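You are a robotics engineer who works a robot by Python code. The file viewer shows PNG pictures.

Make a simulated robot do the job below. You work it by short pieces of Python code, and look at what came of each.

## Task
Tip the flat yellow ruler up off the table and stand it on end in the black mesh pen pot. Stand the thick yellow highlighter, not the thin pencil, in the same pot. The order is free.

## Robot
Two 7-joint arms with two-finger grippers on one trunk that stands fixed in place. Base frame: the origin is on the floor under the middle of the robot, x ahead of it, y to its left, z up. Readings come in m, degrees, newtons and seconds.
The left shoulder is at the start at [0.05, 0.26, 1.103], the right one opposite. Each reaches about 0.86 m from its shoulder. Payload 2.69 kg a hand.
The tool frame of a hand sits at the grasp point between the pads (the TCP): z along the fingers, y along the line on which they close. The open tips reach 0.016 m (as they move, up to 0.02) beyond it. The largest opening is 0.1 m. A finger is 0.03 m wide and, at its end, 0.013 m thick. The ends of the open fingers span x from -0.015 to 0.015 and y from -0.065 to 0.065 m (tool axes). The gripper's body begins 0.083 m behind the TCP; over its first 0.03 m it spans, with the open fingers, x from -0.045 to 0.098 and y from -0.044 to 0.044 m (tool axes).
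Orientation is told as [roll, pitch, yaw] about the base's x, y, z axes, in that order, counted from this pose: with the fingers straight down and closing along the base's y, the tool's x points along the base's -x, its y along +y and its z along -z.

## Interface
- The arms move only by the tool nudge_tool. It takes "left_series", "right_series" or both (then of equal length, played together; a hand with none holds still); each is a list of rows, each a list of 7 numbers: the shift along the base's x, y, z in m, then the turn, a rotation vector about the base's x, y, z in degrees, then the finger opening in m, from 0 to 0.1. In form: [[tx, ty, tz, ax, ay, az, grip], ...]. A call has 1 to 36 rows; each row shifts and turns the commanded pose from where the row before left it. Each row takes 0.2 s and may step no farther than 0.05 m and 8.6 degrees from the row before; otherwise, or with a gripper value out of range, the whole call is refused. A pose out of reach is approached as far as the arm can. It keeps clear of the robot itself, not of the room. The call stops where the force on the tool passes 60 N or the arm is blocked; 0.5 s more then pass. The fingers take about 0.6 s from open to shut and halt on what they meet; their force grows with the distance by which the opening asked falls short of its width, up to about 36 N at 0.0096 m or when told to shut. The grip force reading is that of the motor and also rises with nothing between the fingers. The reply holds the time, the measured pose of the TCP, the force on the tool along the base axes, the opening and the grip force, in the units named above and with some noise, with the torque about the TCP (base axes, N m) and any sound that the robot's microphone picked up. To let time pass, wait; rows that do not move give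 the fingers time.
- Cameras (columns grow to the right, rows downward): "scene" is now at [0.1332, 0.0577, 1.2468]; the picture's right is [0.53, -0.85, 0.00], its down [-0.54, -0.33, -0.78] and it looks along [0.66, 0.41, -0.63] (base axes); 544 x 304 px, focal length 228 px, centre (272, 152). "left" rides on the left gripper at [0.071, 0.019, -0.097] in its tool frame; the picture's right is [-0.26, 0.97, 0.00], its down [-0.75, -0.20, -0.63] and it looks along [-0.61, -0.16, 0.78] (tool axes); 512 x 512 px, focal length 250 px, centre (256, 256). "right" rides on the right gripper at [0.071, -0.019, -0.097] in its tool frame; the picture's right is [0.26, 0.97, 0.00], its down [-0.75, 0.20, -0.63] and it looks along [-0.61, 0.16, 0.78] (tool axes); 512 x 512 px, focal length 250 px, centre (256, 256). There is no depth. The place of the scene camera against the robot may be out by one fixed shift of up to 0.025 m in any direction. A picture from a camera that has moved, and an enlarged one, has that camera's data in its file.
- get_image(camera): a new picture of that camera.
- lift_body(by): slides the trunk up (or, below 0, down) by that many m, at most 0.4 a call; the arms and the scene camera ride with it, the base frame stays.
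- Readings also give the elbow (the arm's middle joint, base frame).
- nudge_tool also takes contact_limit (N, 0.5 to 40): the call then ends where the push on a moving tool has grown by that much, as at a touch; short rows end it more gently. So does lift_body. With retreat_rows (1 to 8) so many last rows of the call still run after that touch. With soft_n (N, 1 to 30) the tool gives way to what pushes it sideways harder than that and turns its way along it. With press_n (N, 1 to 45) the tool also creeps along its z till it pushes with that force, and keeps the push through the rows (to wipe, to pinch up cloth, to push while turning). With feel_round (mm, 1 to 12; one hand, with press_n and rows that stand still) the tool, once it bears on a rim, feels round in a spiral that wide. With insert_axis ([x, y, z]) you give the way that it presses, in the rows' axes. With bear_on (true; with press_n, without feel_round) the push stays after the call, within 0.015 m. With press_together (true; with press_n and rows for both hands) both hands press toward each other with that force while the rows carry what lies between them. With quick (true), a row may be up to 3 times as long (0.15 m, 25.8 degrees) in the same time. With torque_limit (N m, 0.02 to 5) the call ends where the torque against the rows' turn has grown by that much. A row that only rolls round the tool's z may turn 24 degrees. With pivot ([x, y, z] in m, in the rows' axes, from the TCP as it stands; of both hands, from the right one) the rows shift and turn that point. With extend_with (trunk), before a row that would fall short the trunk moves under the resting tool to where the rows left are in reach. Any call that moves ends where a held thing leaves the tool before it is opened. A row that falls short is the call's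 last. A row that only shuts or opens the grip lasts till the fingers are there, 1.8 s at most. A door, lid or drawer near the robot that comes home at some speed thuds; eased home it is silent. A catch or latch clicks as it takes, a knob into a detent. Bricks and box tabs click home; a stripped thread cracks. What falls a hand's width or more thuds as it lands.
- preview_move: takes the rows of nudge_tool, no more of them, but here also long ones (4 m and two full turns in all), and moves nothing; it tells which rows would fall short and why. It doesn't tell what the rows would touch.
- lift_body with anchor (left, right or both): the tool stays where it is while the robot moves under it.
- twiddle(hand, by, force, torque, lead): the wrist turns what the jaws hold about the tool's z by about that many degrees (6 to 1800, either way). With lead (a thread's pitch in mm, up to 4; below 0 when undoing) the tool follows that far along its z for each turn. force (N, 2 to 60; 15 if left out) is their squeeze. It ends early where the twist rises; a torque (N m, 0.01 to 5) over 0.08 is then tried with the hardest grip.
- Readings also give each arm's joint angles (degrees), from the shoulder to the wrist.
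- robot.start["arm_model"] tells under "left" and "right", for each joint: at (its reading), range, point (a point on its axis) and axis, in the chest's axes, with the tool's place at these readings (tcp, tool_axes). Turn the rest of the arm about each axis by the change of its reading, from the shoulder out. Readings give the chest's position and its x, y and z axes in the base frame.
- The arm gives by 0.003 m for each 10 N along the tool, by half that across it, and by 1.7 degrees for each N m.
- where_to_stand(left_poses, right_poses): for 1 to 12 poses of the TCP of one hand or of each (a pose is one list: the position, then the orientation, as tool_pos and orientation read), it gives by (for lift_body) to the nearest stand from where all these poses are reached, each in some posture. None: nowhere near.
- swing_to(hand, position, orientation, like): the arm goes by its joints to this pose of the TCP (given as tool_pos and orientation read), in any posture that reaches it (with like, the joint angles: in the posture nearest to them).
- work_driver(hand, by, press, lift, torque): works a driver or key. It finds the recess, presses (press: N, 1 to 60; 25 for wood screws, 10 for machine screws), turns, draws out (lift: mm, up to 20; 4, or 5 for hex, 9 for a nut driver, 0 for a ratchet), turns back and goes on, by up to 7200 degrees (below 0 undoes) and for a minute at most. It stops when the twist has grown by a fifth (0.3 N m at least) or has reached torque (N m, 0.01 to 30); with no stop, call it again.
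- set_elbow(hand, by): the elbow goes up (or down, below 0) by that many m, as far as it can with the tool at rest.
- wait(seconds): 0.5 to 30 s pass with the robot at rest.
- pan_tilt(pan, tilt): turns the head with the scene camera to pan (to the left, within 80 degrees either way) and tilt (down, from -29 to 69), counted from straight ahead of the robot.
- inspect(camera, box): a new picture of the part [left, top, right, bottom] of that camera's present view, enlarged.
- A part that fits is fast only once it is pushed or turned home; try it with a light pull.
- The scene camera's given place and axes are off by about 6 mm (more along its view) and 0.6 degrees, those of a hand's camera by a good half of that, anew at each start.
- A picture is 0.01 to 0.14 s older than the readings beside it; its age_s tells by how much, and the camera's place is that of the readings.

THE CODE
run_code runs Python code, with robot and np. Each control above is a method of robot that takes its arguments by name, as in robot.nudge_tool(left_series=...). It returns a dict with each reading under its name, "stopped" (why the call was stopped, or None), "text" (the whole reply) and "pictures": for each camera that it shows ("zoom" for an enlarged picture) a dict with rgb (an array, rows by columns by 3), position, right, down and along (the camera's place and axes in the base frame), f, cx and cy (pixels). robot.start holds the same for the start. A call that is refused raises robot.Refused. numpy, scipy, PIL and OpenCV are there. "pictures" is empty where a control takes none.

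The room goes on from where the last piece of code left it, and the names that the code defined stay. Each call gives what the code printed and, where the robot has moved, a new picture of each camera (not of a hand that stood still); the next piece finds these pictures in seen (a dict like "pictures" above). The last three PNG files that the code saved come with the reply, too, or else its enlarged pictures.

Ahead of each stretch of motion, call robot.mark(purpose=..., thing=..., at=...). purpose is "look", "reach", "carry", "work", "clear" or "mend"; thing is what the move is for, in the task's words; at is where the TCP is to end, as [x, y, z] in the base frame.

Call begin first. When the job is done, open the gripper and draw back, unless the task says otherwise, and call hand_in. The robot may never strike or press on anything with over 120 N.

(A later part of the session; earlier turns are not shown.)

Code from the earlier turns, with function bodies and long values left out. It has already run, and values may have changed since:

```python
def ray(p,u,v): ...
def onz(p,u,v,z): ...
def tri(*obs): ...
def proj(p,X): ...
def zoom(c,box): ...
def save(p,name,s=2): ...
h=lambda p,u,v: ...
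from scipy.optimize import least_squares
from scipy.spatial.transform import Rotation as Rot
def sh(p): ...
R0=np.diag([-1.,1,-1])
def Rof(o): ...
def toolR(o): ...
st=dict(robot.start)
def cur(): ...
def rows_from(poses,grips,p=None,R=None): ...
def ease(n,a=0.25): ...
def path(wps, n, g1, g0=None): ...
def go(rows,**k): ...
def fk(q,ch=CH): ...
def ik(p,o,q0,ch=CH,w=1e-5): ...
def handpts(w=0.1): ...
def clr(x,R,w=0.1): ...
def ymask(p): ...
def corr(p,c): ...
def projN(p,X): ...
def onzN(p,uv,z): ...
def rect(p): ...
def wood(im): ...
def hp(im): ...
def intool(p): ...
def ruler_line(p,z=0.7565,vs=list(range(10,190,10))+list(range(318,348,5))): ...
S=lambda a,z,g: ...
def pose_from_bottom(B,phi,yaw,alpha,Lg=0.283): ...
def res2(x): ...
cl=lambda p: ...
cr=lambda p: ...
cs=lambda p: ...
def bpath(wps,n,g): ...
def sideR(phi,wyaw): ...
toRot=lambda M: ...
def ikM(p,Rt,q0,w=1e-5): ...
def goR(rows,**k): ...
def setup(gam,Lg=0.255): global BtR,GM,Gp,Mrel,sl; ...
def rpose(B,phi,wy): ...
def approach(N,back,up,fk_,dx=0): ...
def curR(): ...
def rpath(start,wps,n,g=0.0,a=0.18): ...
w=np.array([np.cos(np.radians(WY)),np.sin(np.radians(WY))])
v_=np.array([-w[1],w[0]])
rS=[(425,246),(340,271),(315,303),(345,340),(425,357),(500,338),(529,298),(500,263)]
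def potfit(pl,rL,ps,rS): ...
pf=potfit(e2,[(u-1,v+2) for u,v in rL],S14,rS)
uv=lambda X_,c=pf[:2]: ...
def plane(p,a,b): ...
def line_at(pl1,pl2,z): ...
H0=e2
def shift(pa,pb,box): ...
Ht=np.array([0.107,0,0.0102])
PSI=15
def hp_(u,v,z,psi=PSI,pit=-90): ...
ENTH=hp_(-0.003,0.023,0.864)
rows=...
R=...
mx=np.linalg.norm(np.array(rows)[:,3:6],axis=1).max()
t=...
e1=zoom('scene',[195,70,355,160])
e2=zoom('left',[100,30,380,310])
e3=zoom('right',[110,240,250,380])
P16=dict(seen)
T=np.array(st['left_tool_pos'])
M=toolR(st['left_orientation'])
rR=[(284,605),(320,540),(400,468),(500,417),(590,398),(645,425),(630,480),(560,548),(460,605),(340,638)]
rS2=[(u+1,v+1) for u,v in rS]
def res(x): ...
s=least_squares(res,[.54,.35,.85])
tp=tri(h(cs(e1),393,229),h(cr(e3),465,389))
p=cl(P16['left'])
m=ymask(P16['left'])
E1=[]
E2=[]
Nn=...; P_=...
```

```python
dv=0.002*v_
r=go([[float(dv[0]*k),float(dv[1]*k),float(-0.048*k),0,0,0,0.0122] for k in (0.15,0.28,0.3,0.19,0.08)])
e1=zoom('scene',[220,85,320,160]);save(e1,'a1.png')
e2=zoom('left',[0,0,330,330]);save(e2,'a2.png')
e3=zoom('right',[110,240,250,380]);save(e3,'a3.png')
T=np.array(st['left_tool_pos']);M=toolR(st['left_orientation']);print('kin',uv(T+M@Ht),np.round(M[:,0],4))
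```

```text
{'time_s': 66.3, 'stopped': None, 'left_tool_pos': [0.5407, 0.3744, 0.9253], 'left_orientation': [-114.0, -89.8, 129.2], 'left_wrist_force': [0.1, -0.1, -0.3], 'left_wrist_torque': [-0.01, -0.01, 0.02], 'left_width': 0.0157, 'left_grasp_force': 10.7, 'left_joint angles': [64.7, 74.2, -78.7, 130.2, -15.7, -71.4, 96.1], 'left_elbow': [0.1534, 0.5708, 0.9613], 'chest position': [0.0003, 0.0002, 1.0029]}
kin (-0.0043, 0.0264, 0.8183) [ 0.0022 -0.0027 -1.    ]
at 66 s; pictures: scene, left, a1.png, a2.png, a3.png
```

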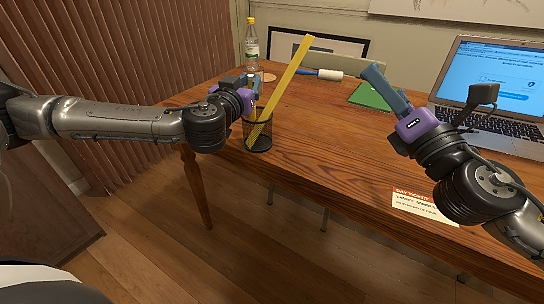

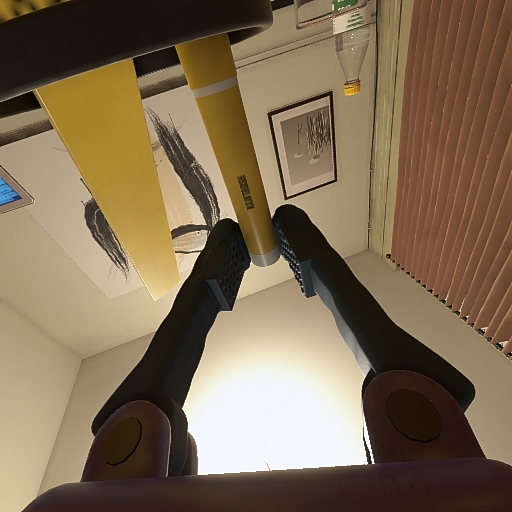

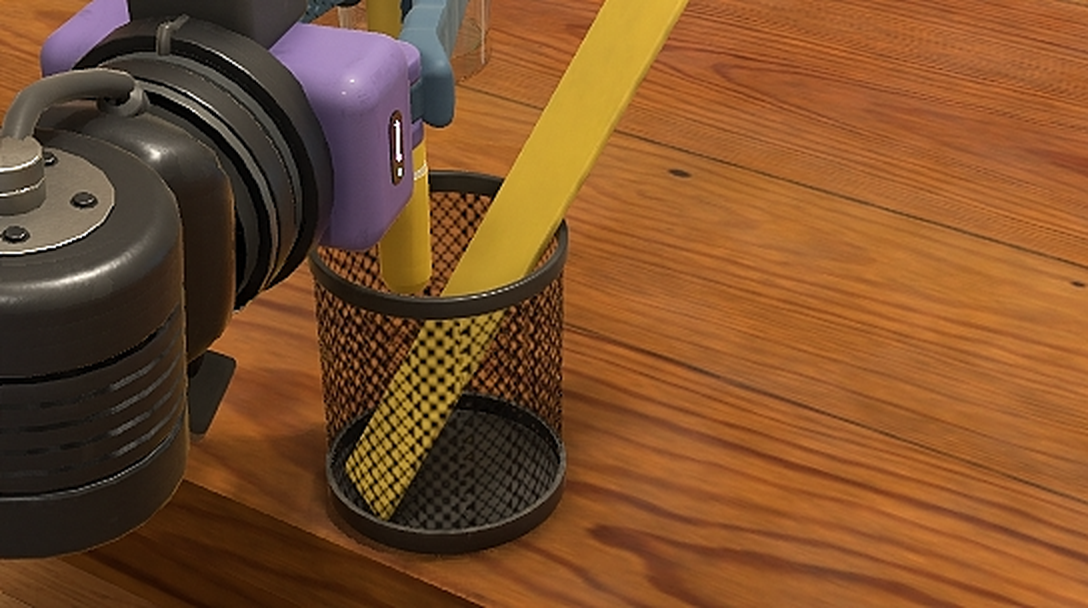

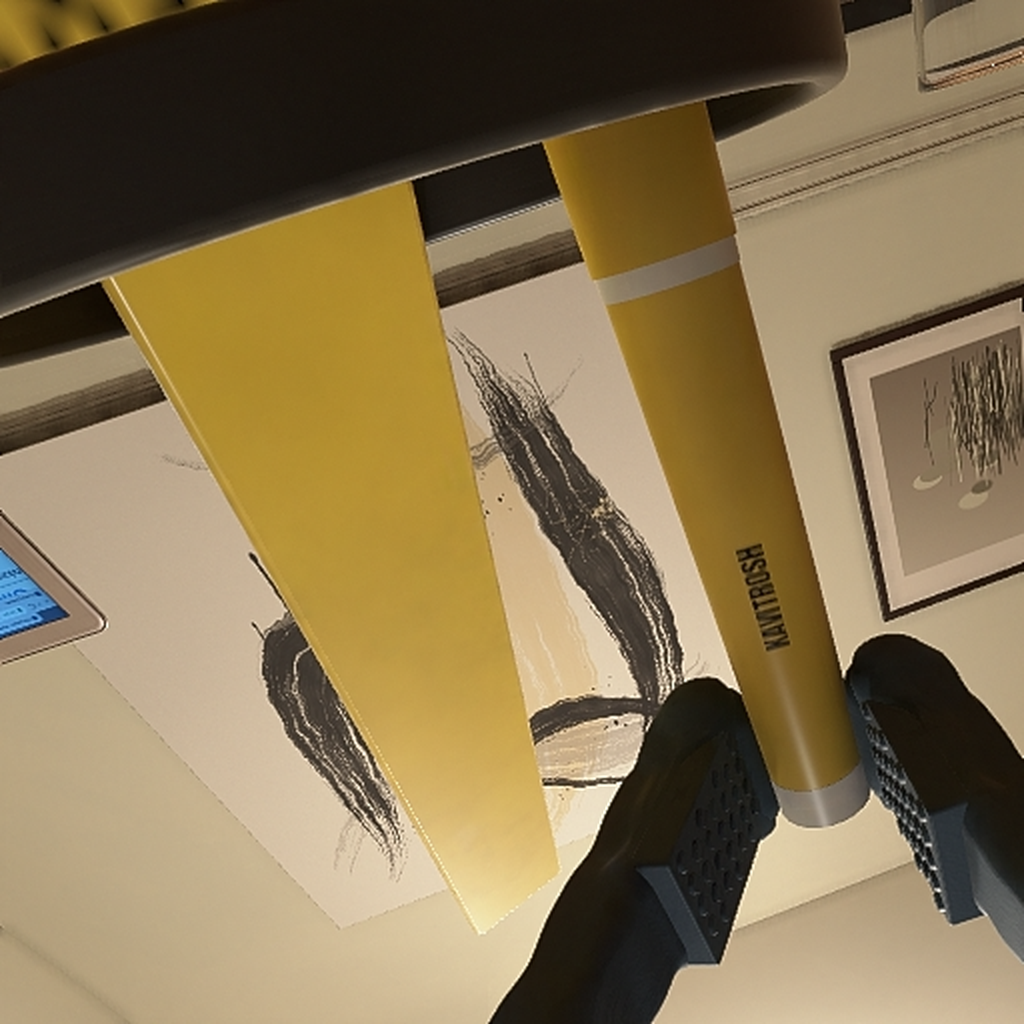

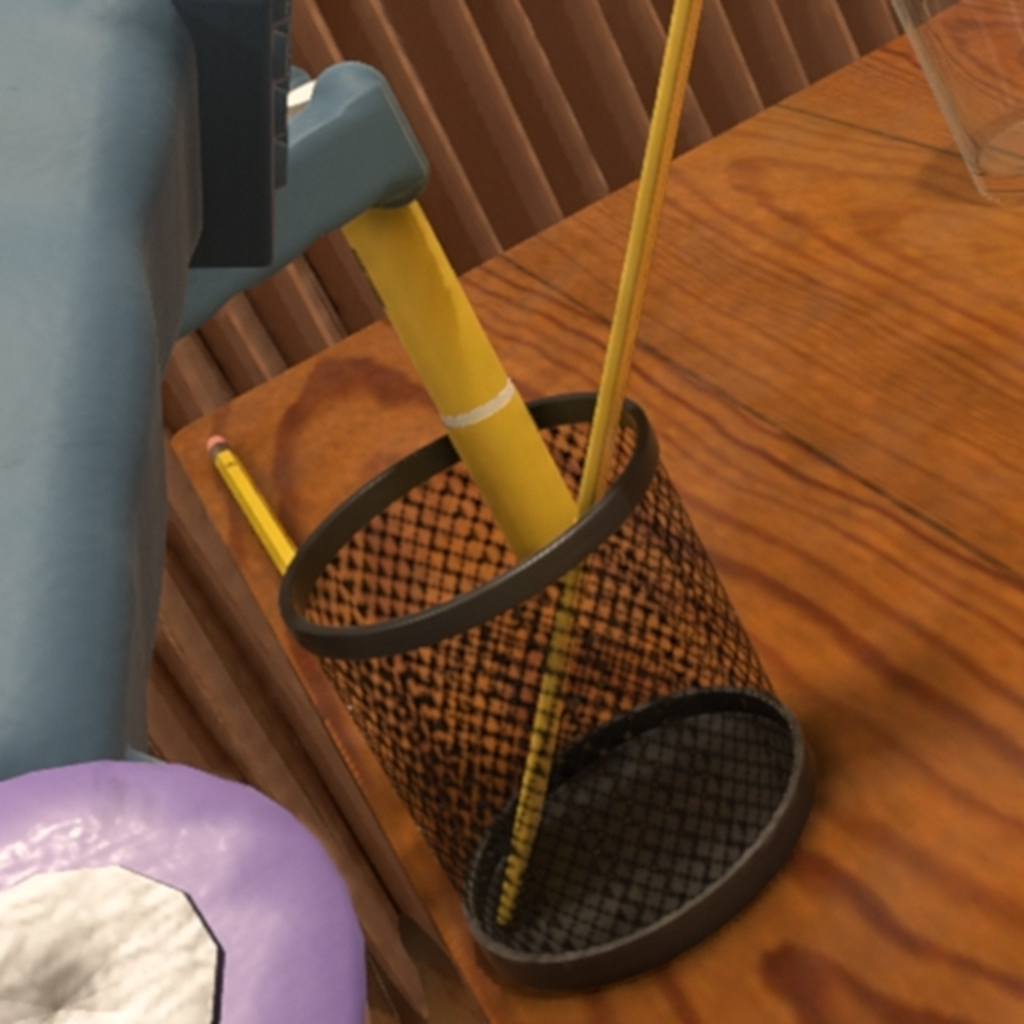

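```python
p=cl(e2);o,dd=ray(*h(p,846,45));d2=dd[:2]/np.linalg.norm(dd[:2]);tang=abs(d2[0]*(pf[1]-o[1])-d2[1]*(pf[0]-o[0]));print('tangent radius',tang)
ev=[]
for u,v in ((412,183),(480,503),(558,872)):
    o,dd=ray(*h(p,u,v));x=o+dd*((P_-o)@Nn)/(dd@Nn);print(uv(x));ev.append(uv(x)[1])
if abs(tang-0.0413)<0.0025 and abs(np.mean(ev)-0.0153)<0.002:
    dz=0.867-T[2]
    r=go([[float(0.001*w[0]/12),float(0.001*w[1]/12),float(dz/12),0,0,0,0.0122]]*12,contact_limit=2)
    e1=zoom('scene',[220,85,320,160]);save(e1,'a1.png')
    e3=zoom('right',[110,240,250,380]);save(e3,'a3.png')
    T=np.array(st['left_tool_pos']);M=toolR(st['left_orientation']);print('kin',uv(T+M@Ht))
```

```text
tangent radius 0.04317171159111926
(0.0291, 0.0179, 0.8439)
(0.0553, 0.0167, 0.8845)
(0.1436, 0.0126, 1.0213)
{'time_s': 69.1, 'stopped': None, 'left_tool_pos': [0.543, 0.3731, 0.8667], 'left_orientation': [-114.8, -89.8, 130.1], 'left_wrist_force': [0.5, 0.5, 0.5], 'left_wrist_torque': [0.04, 0.02, -0.02], 'left_width': 0.0157, 'left_grasp_force': 10.5, 'left_joint angles': [57.2, 71.5, -81.6, 126.0, -26.1, -71.8, 103.0], 'left_elbow': [0.1555, 0.5687, 0.9392], 'chest position': [0.0003, 0.0002, 1.0029]}
kin (-0.0016, 0.0264, 0.7597)
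at 69 s; pictures: scene, left, a1.png, a3.png
```

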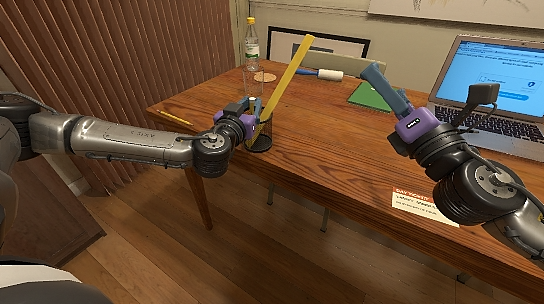

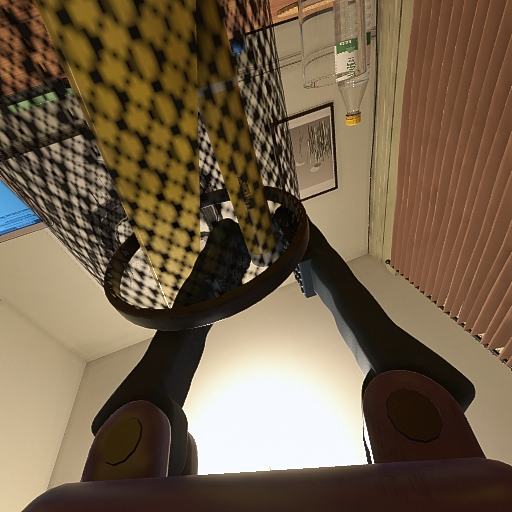

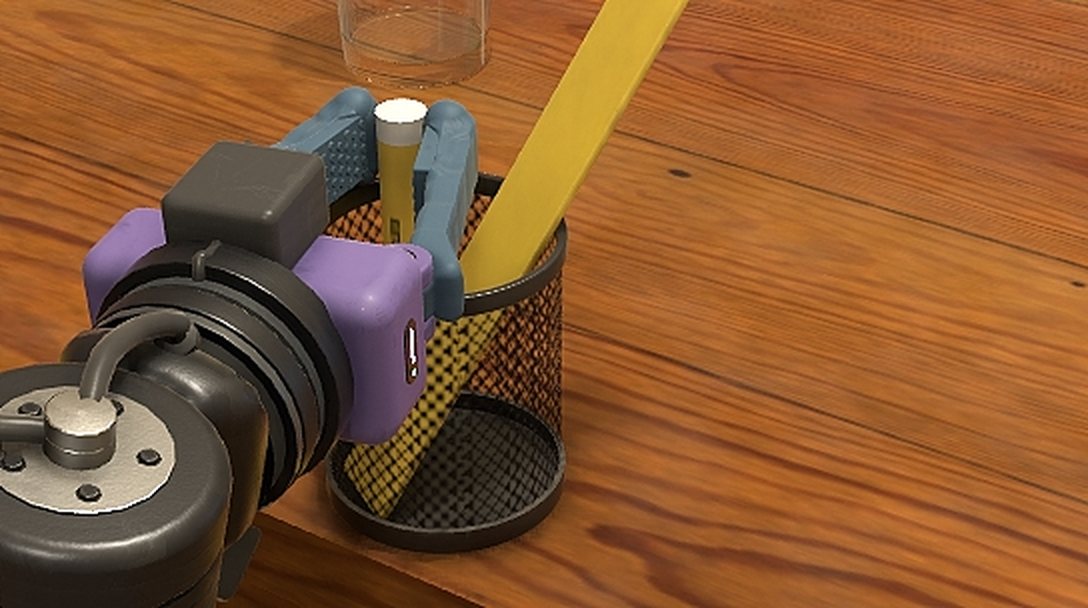

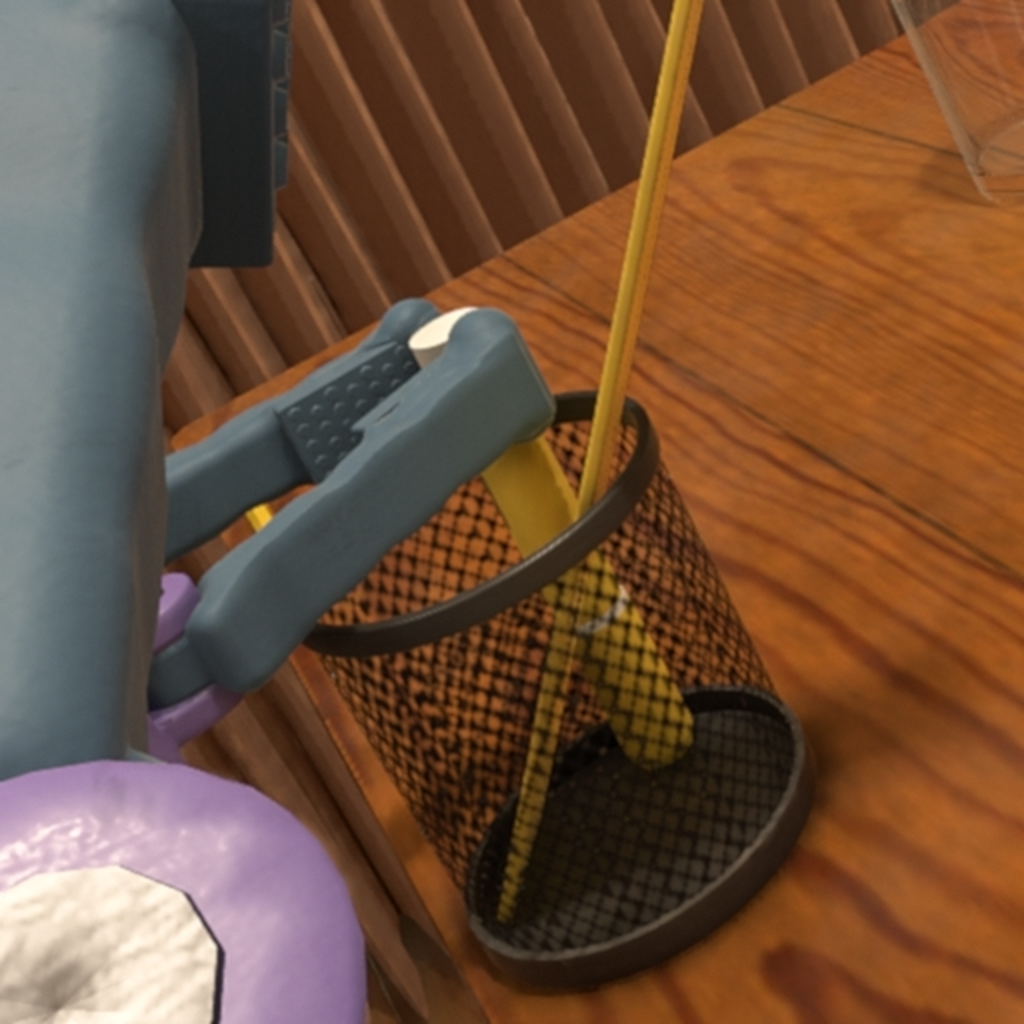

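```python
robot.mark(purpose="clear",thing="thick yellow highlighter",at=[0.47,0.44,0.97])
r=go([[0,0,-0.002,0,0,0,0.0122],[0,0,0,0,0,0,0.018],[0,0,0,0,0,0,0.027]])
e1=zoom('scene',[220,85,320,160]);save(e1,'a1.png')
e3=zoom('right',[110,240,250,380]);save(e3,'a3.png')
```

```text
{'time_s': 69.9, 'stopped': None, 'left_tool_pos': [0.5429, 0.3731, 0.8631], 'left_orientation': [-146.5, -89.7, 161.8], 'left_wrist_force': [-0.2, -0.6, -0.4], 'left_wrist_torque': [0.0, 0.02, 0.01], 'left_width': 0.027, 'left_grasp_force': 0.0, 'left_joint angles': [56.9, 71.4, -81.7, 125.6, -26.7, -71.8, 103.4], 'left_elbow': [0.1574, 0.5674, 0.9376], 'chest position': [0.0003, 0.0002, 1.0029]}
at 70 s; pictures: scene, left, a1.png, a3.png
```

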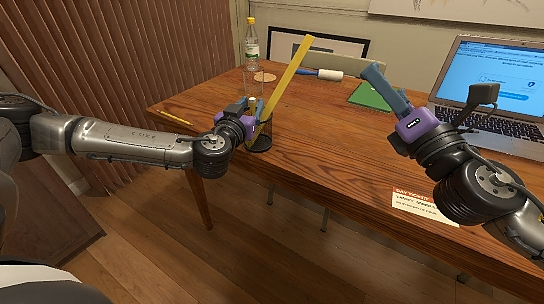

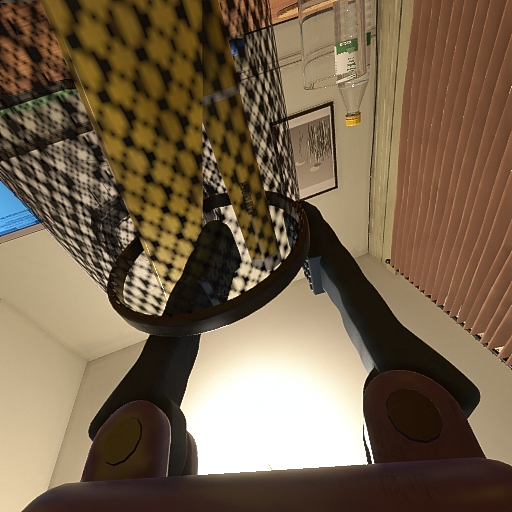

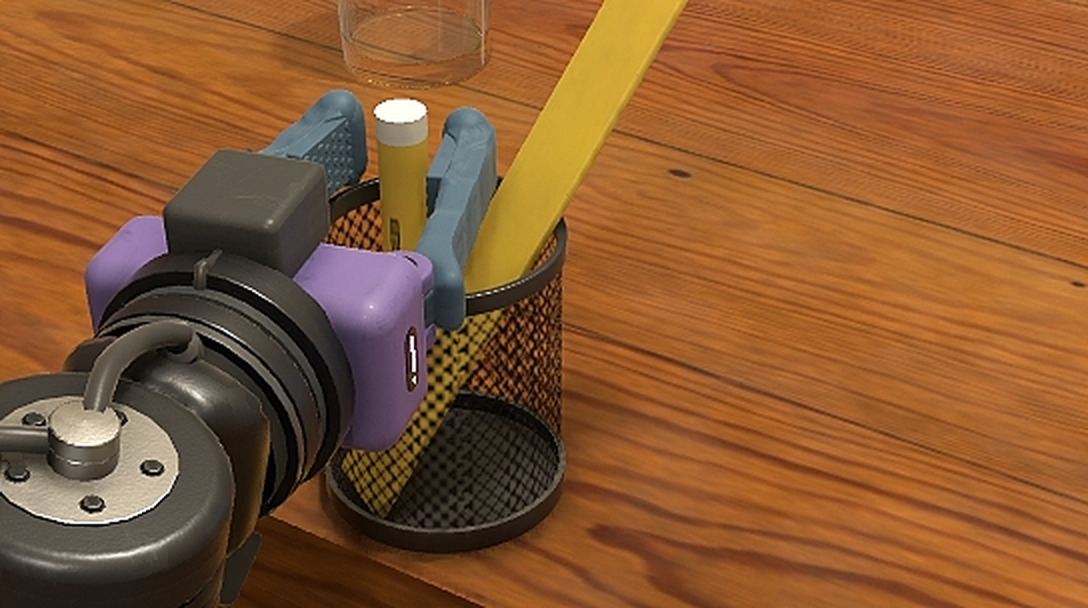

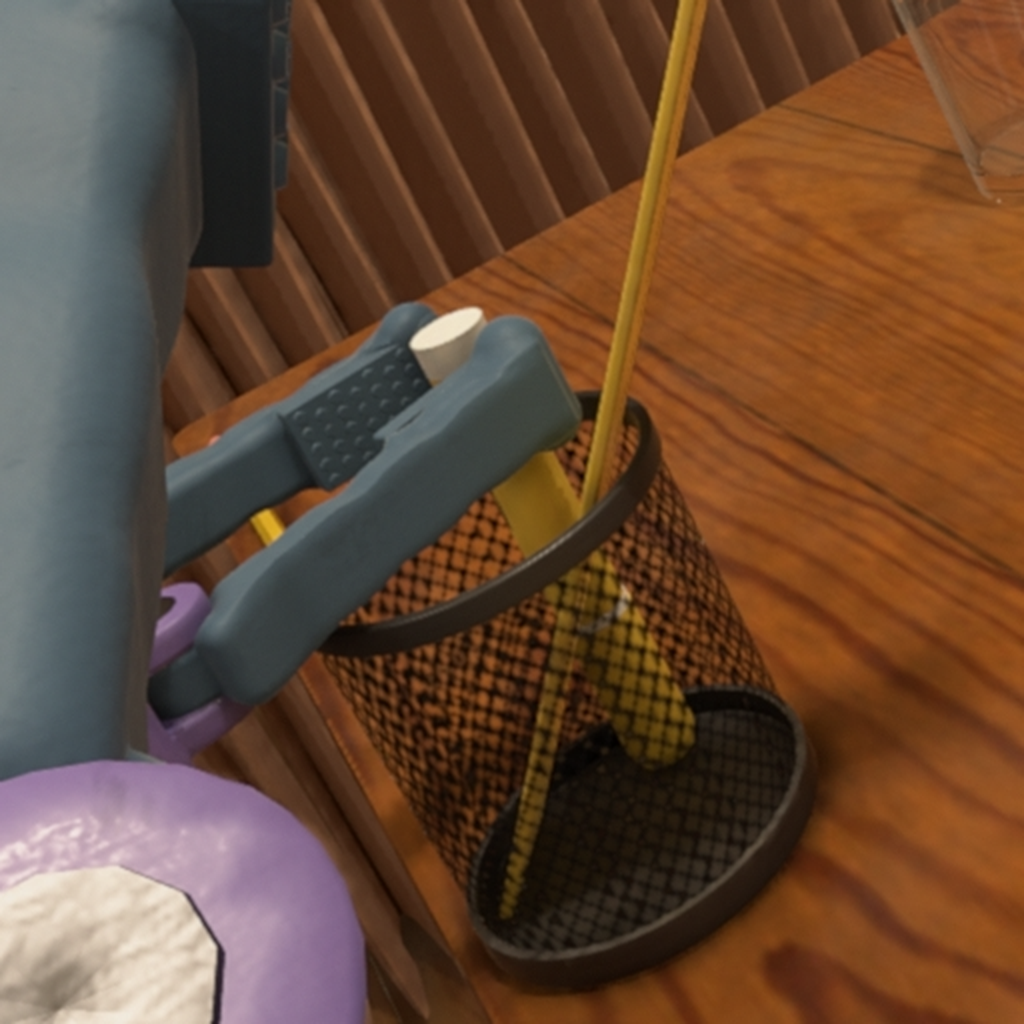

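```python
T=np.array(st['left_tool_pos']);zz=toolR(st['left_orientation'])[:,2]
st['left_orientation']=[0,-89.9,15.3]
rows=path([(T-0.008*zz+[0,0,0.012],[0,-89.9,15.3]),(T-0.04*zz+[0,0,0.04],[0,-85,15.3]),([0.45,0.45,0.97],[0,-50,15])],11,0.027)
for k,x in enumerate(rows): x[6]=0.027 if k<5 else float(0.027+(0.1-0.027)*(k-4)/6)
t=robot.preview_move(left_series=rows)['text'];print(t,np.round(rows,3))
if 'every row' in t and np.linalg.norm(np.array(rows)[:,3:6],axis=1).max()<8.6:
    robot.mark(purpose="clear",thing="thick yellow highlighter",at=[0.45,0.45,0.97])
    r=go(rows)
    e1=zoom('scene',[220,85,320,160]);save(e1,'a1.png')
    e3=zoom('right',[110,240,250,380]);save(e3,'a3.png')
```

```text
every row is in reach [[-3.000e-03 -1.000e-03  5.000e-03  0.000e+00  0.000e+00  0.000e+00
   2.700e-02]
 [-1.100e-02 -3.000e-03  1.300e-02 -8.700e-02  3.180e-01  0.000e+00
   2.700e-02]
 [-2.200e-02 -6.000e-03  1.900e-02 -1.007e+00  3.682e+00  0.000e+00
   2.700e-02]
 [-1.400e-02  1.000e-03  1.500e-02 -1.142e+00  4.174e+00 -6.000e-03
   2.700e-02]
 [-1.200e-02  5.000e-03  1.400e-02 -1.217e+00  4.454e+00 -2.100e-02
   2.700e-02]
 [-1.100e-02  9.000e-03  1.300e-02 -1.313e+00  4.815e+00 -3.600e-02
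   3.900e-02]
 [-9.000e-03  1.300e-02  1.100e-02 -1.416e+00  5.208e+00 -5.000e-02
   5.100e-02]
 [-7.000e-03  1.800e-02  9.000e-03 -1.526e+00  5.633e+00 -6.200e-02
   6.400e-02]
 [-4.000e-03  2.100e-02  5.000e-03 -1.488e+00  5.518e+00 -6.600e-02
   7.600e-02]
 [-1.000e-03  1.500e-02  2.000e-03 -9.410e-01  3.502e+00 -4.400e-02
   8.800e-02]
 [-0.000e+00  5.000e-03  0.000e+00 -3.220e-01  1.200e+00 -1.500e-02
   1.000e-01]]
{'time_s': 72.6, 'stopped': None, 'left_tool_pos': [0.45, 0.4491, 0.9688], 'left_orientation': [-0.5, -50.4, 15.4], 'left_wrist_force': [-0.8, 0.2, -0.4], 'left_wrist_torque': [0.02, 0.01, -0.02], 'left_width': 0.1, 'left_grasp_force': 0.2, 'left_joint angles': [81.5, 93.8, -61.0, 131.4, 63.7, -74.3, 55.1], 'left_elbow': [0.0444, 0.5912, 1.0139], 'chest position': [0.0003, 0.0002, 1.0024]}
at 73 s; pictures: scene, left, a1.png, a3.png
```

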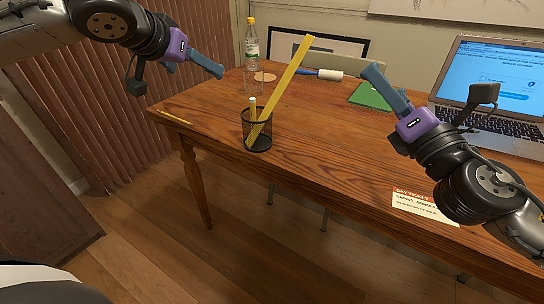

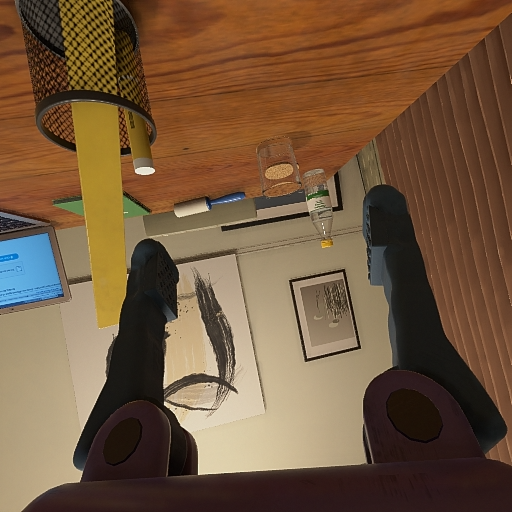

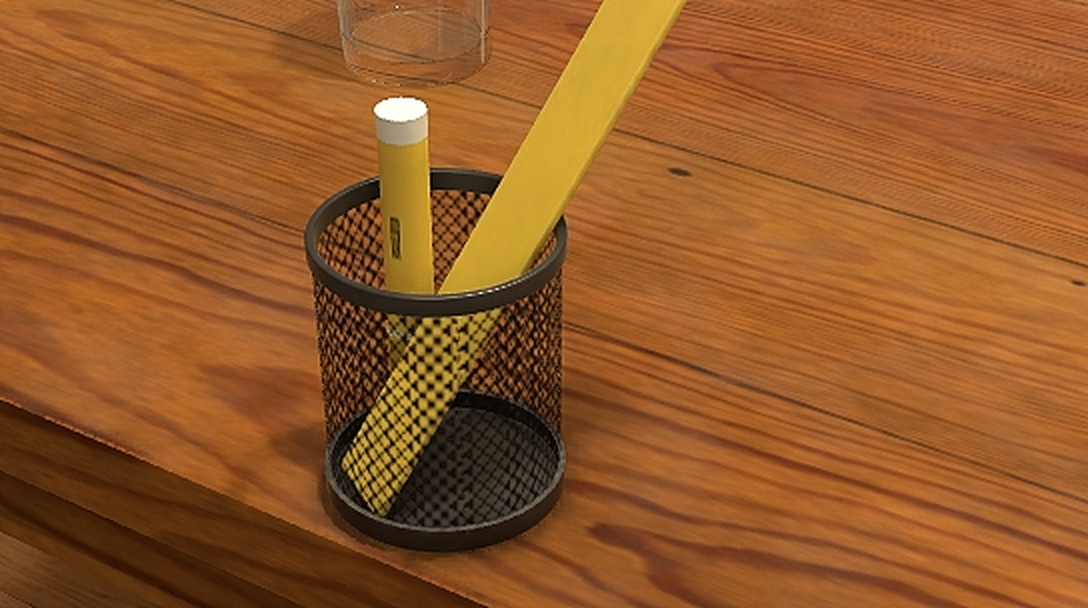

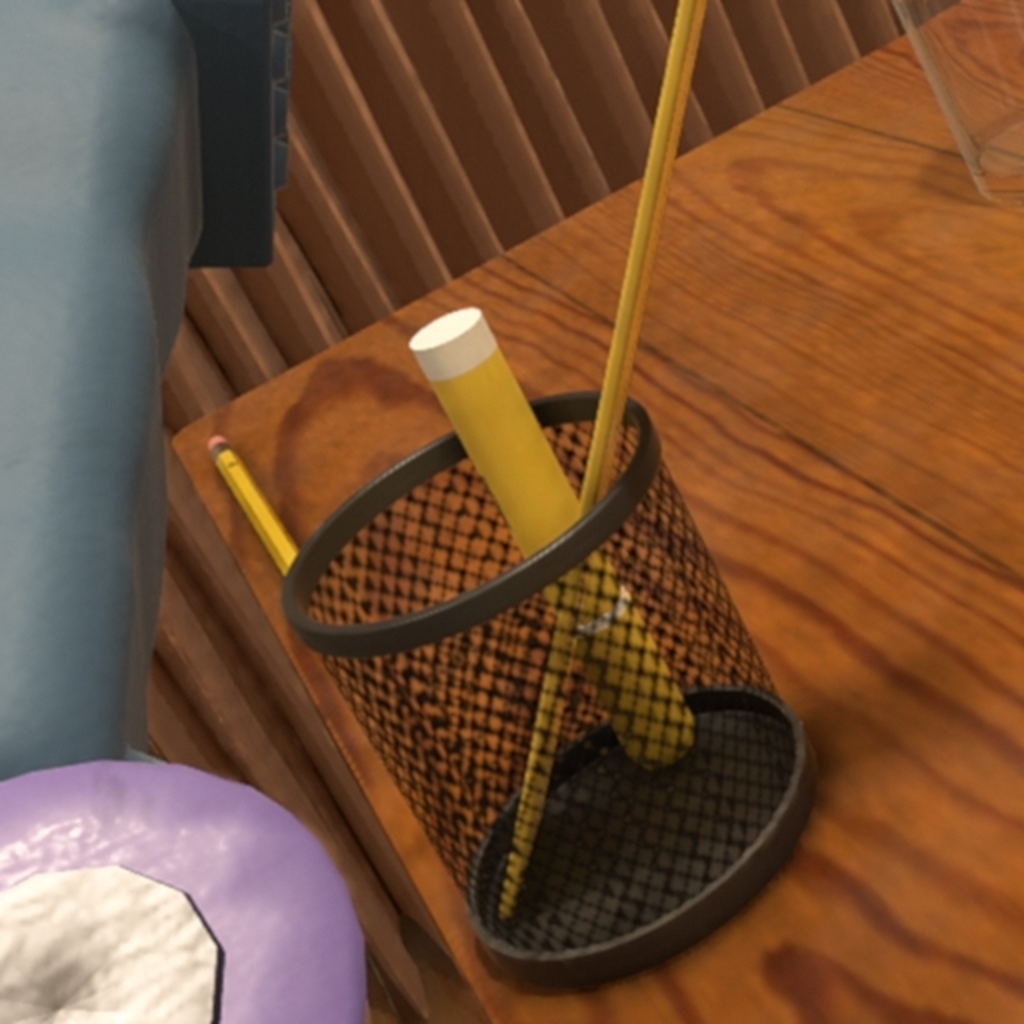

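```python
Ra=zoom('right',[110,150,340,380]);La=zoom('left',[0,0,340,340])
r=robot.wait(seconds=8)
Rb=zoom('right',[110,150,340,380]);Lb=zoom('left',[0,0,340,340]);Sb=zoom('scene',[220,85,320,160]);R3=zoom('right',[110,240,250,380])
print('ruler top',shift(Ra,Rb,(225,30,260,70)),'hl top',shift(La,Lb,(195,225,240,270)),'rim',shift(La,Lb,(50,130,110,220)),'ruler foot',shift(e3,R3,(240,420,275,468)))
save(Sb,'a1.png');save(Lb,'a2.png');save(robot.get_image(camera='scene')['pictures']['scene'],'a3.png')
print('hl top',tri(h(cs(Sb),401,109),(cl(seen['left']),145,171)))
print('ruler foot',tri(h(cs(Sb),384,516),h(cr(R3),504,921)))
```

```text
ruler top (np.int64(0), np.int64(0), 1.0) hl top (np.int64(0), np.int64(0), 0.99) rim (np.int64(0), np.int64(0), 0.97) ruler foot (np.int64(0), np.int64(0), 1.0)
hl top (array([0.5552, 0.3753, 0.8768]), [0.0006, 0.0006])
ruler foot (array([0.5016, 0.3499, 0.7593]), [0.0015, 0.0015])
at 81 s; pictures: scene, a1.png, a2.png, a3.png
```

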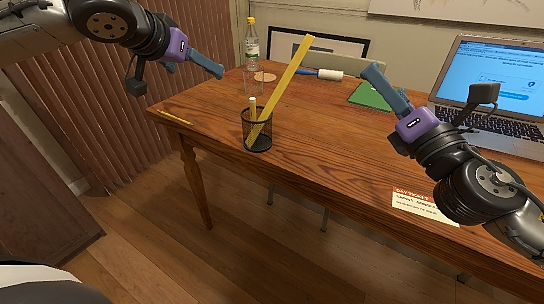

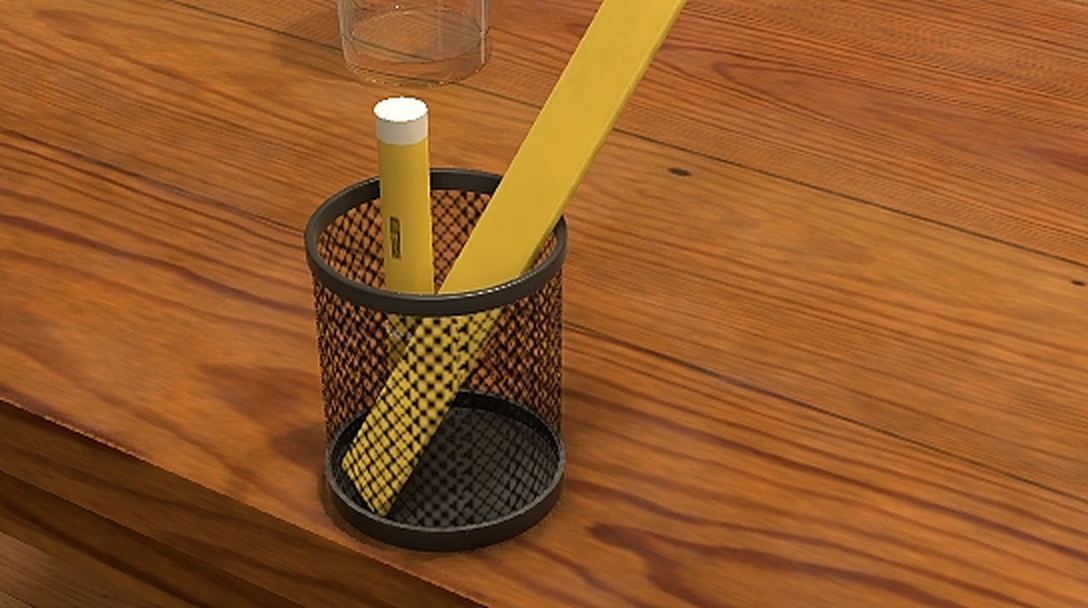

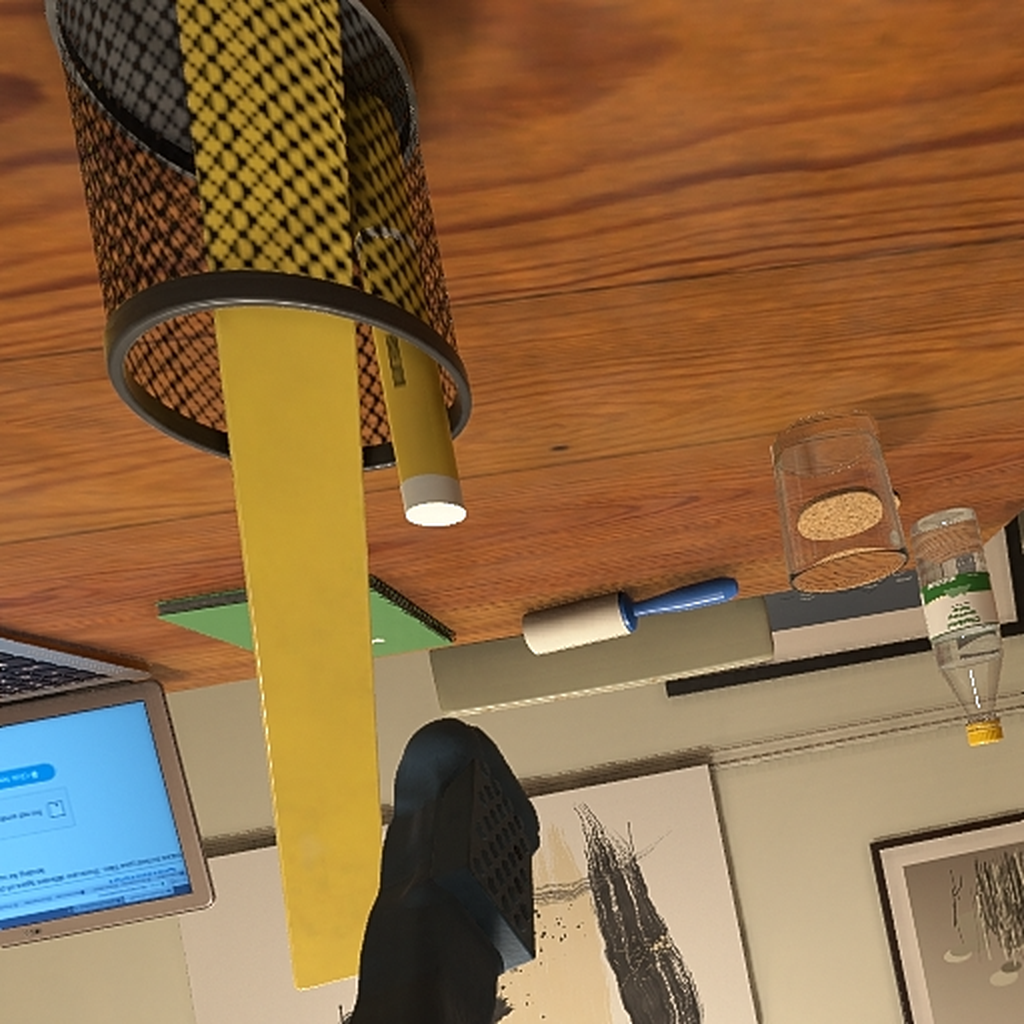

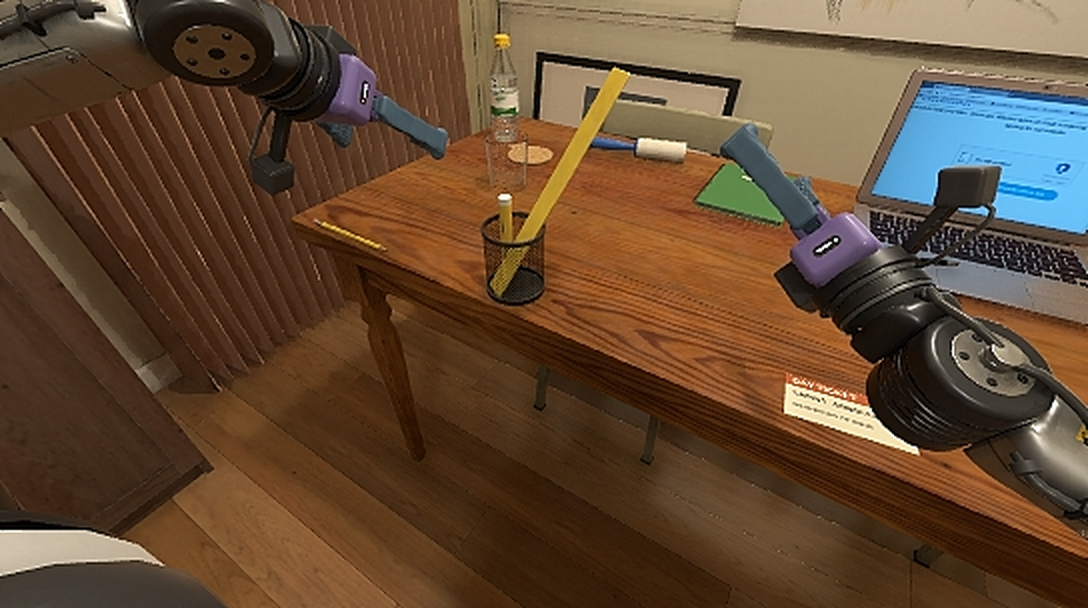

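Request:
hand_in()

```text
Handed in.
```

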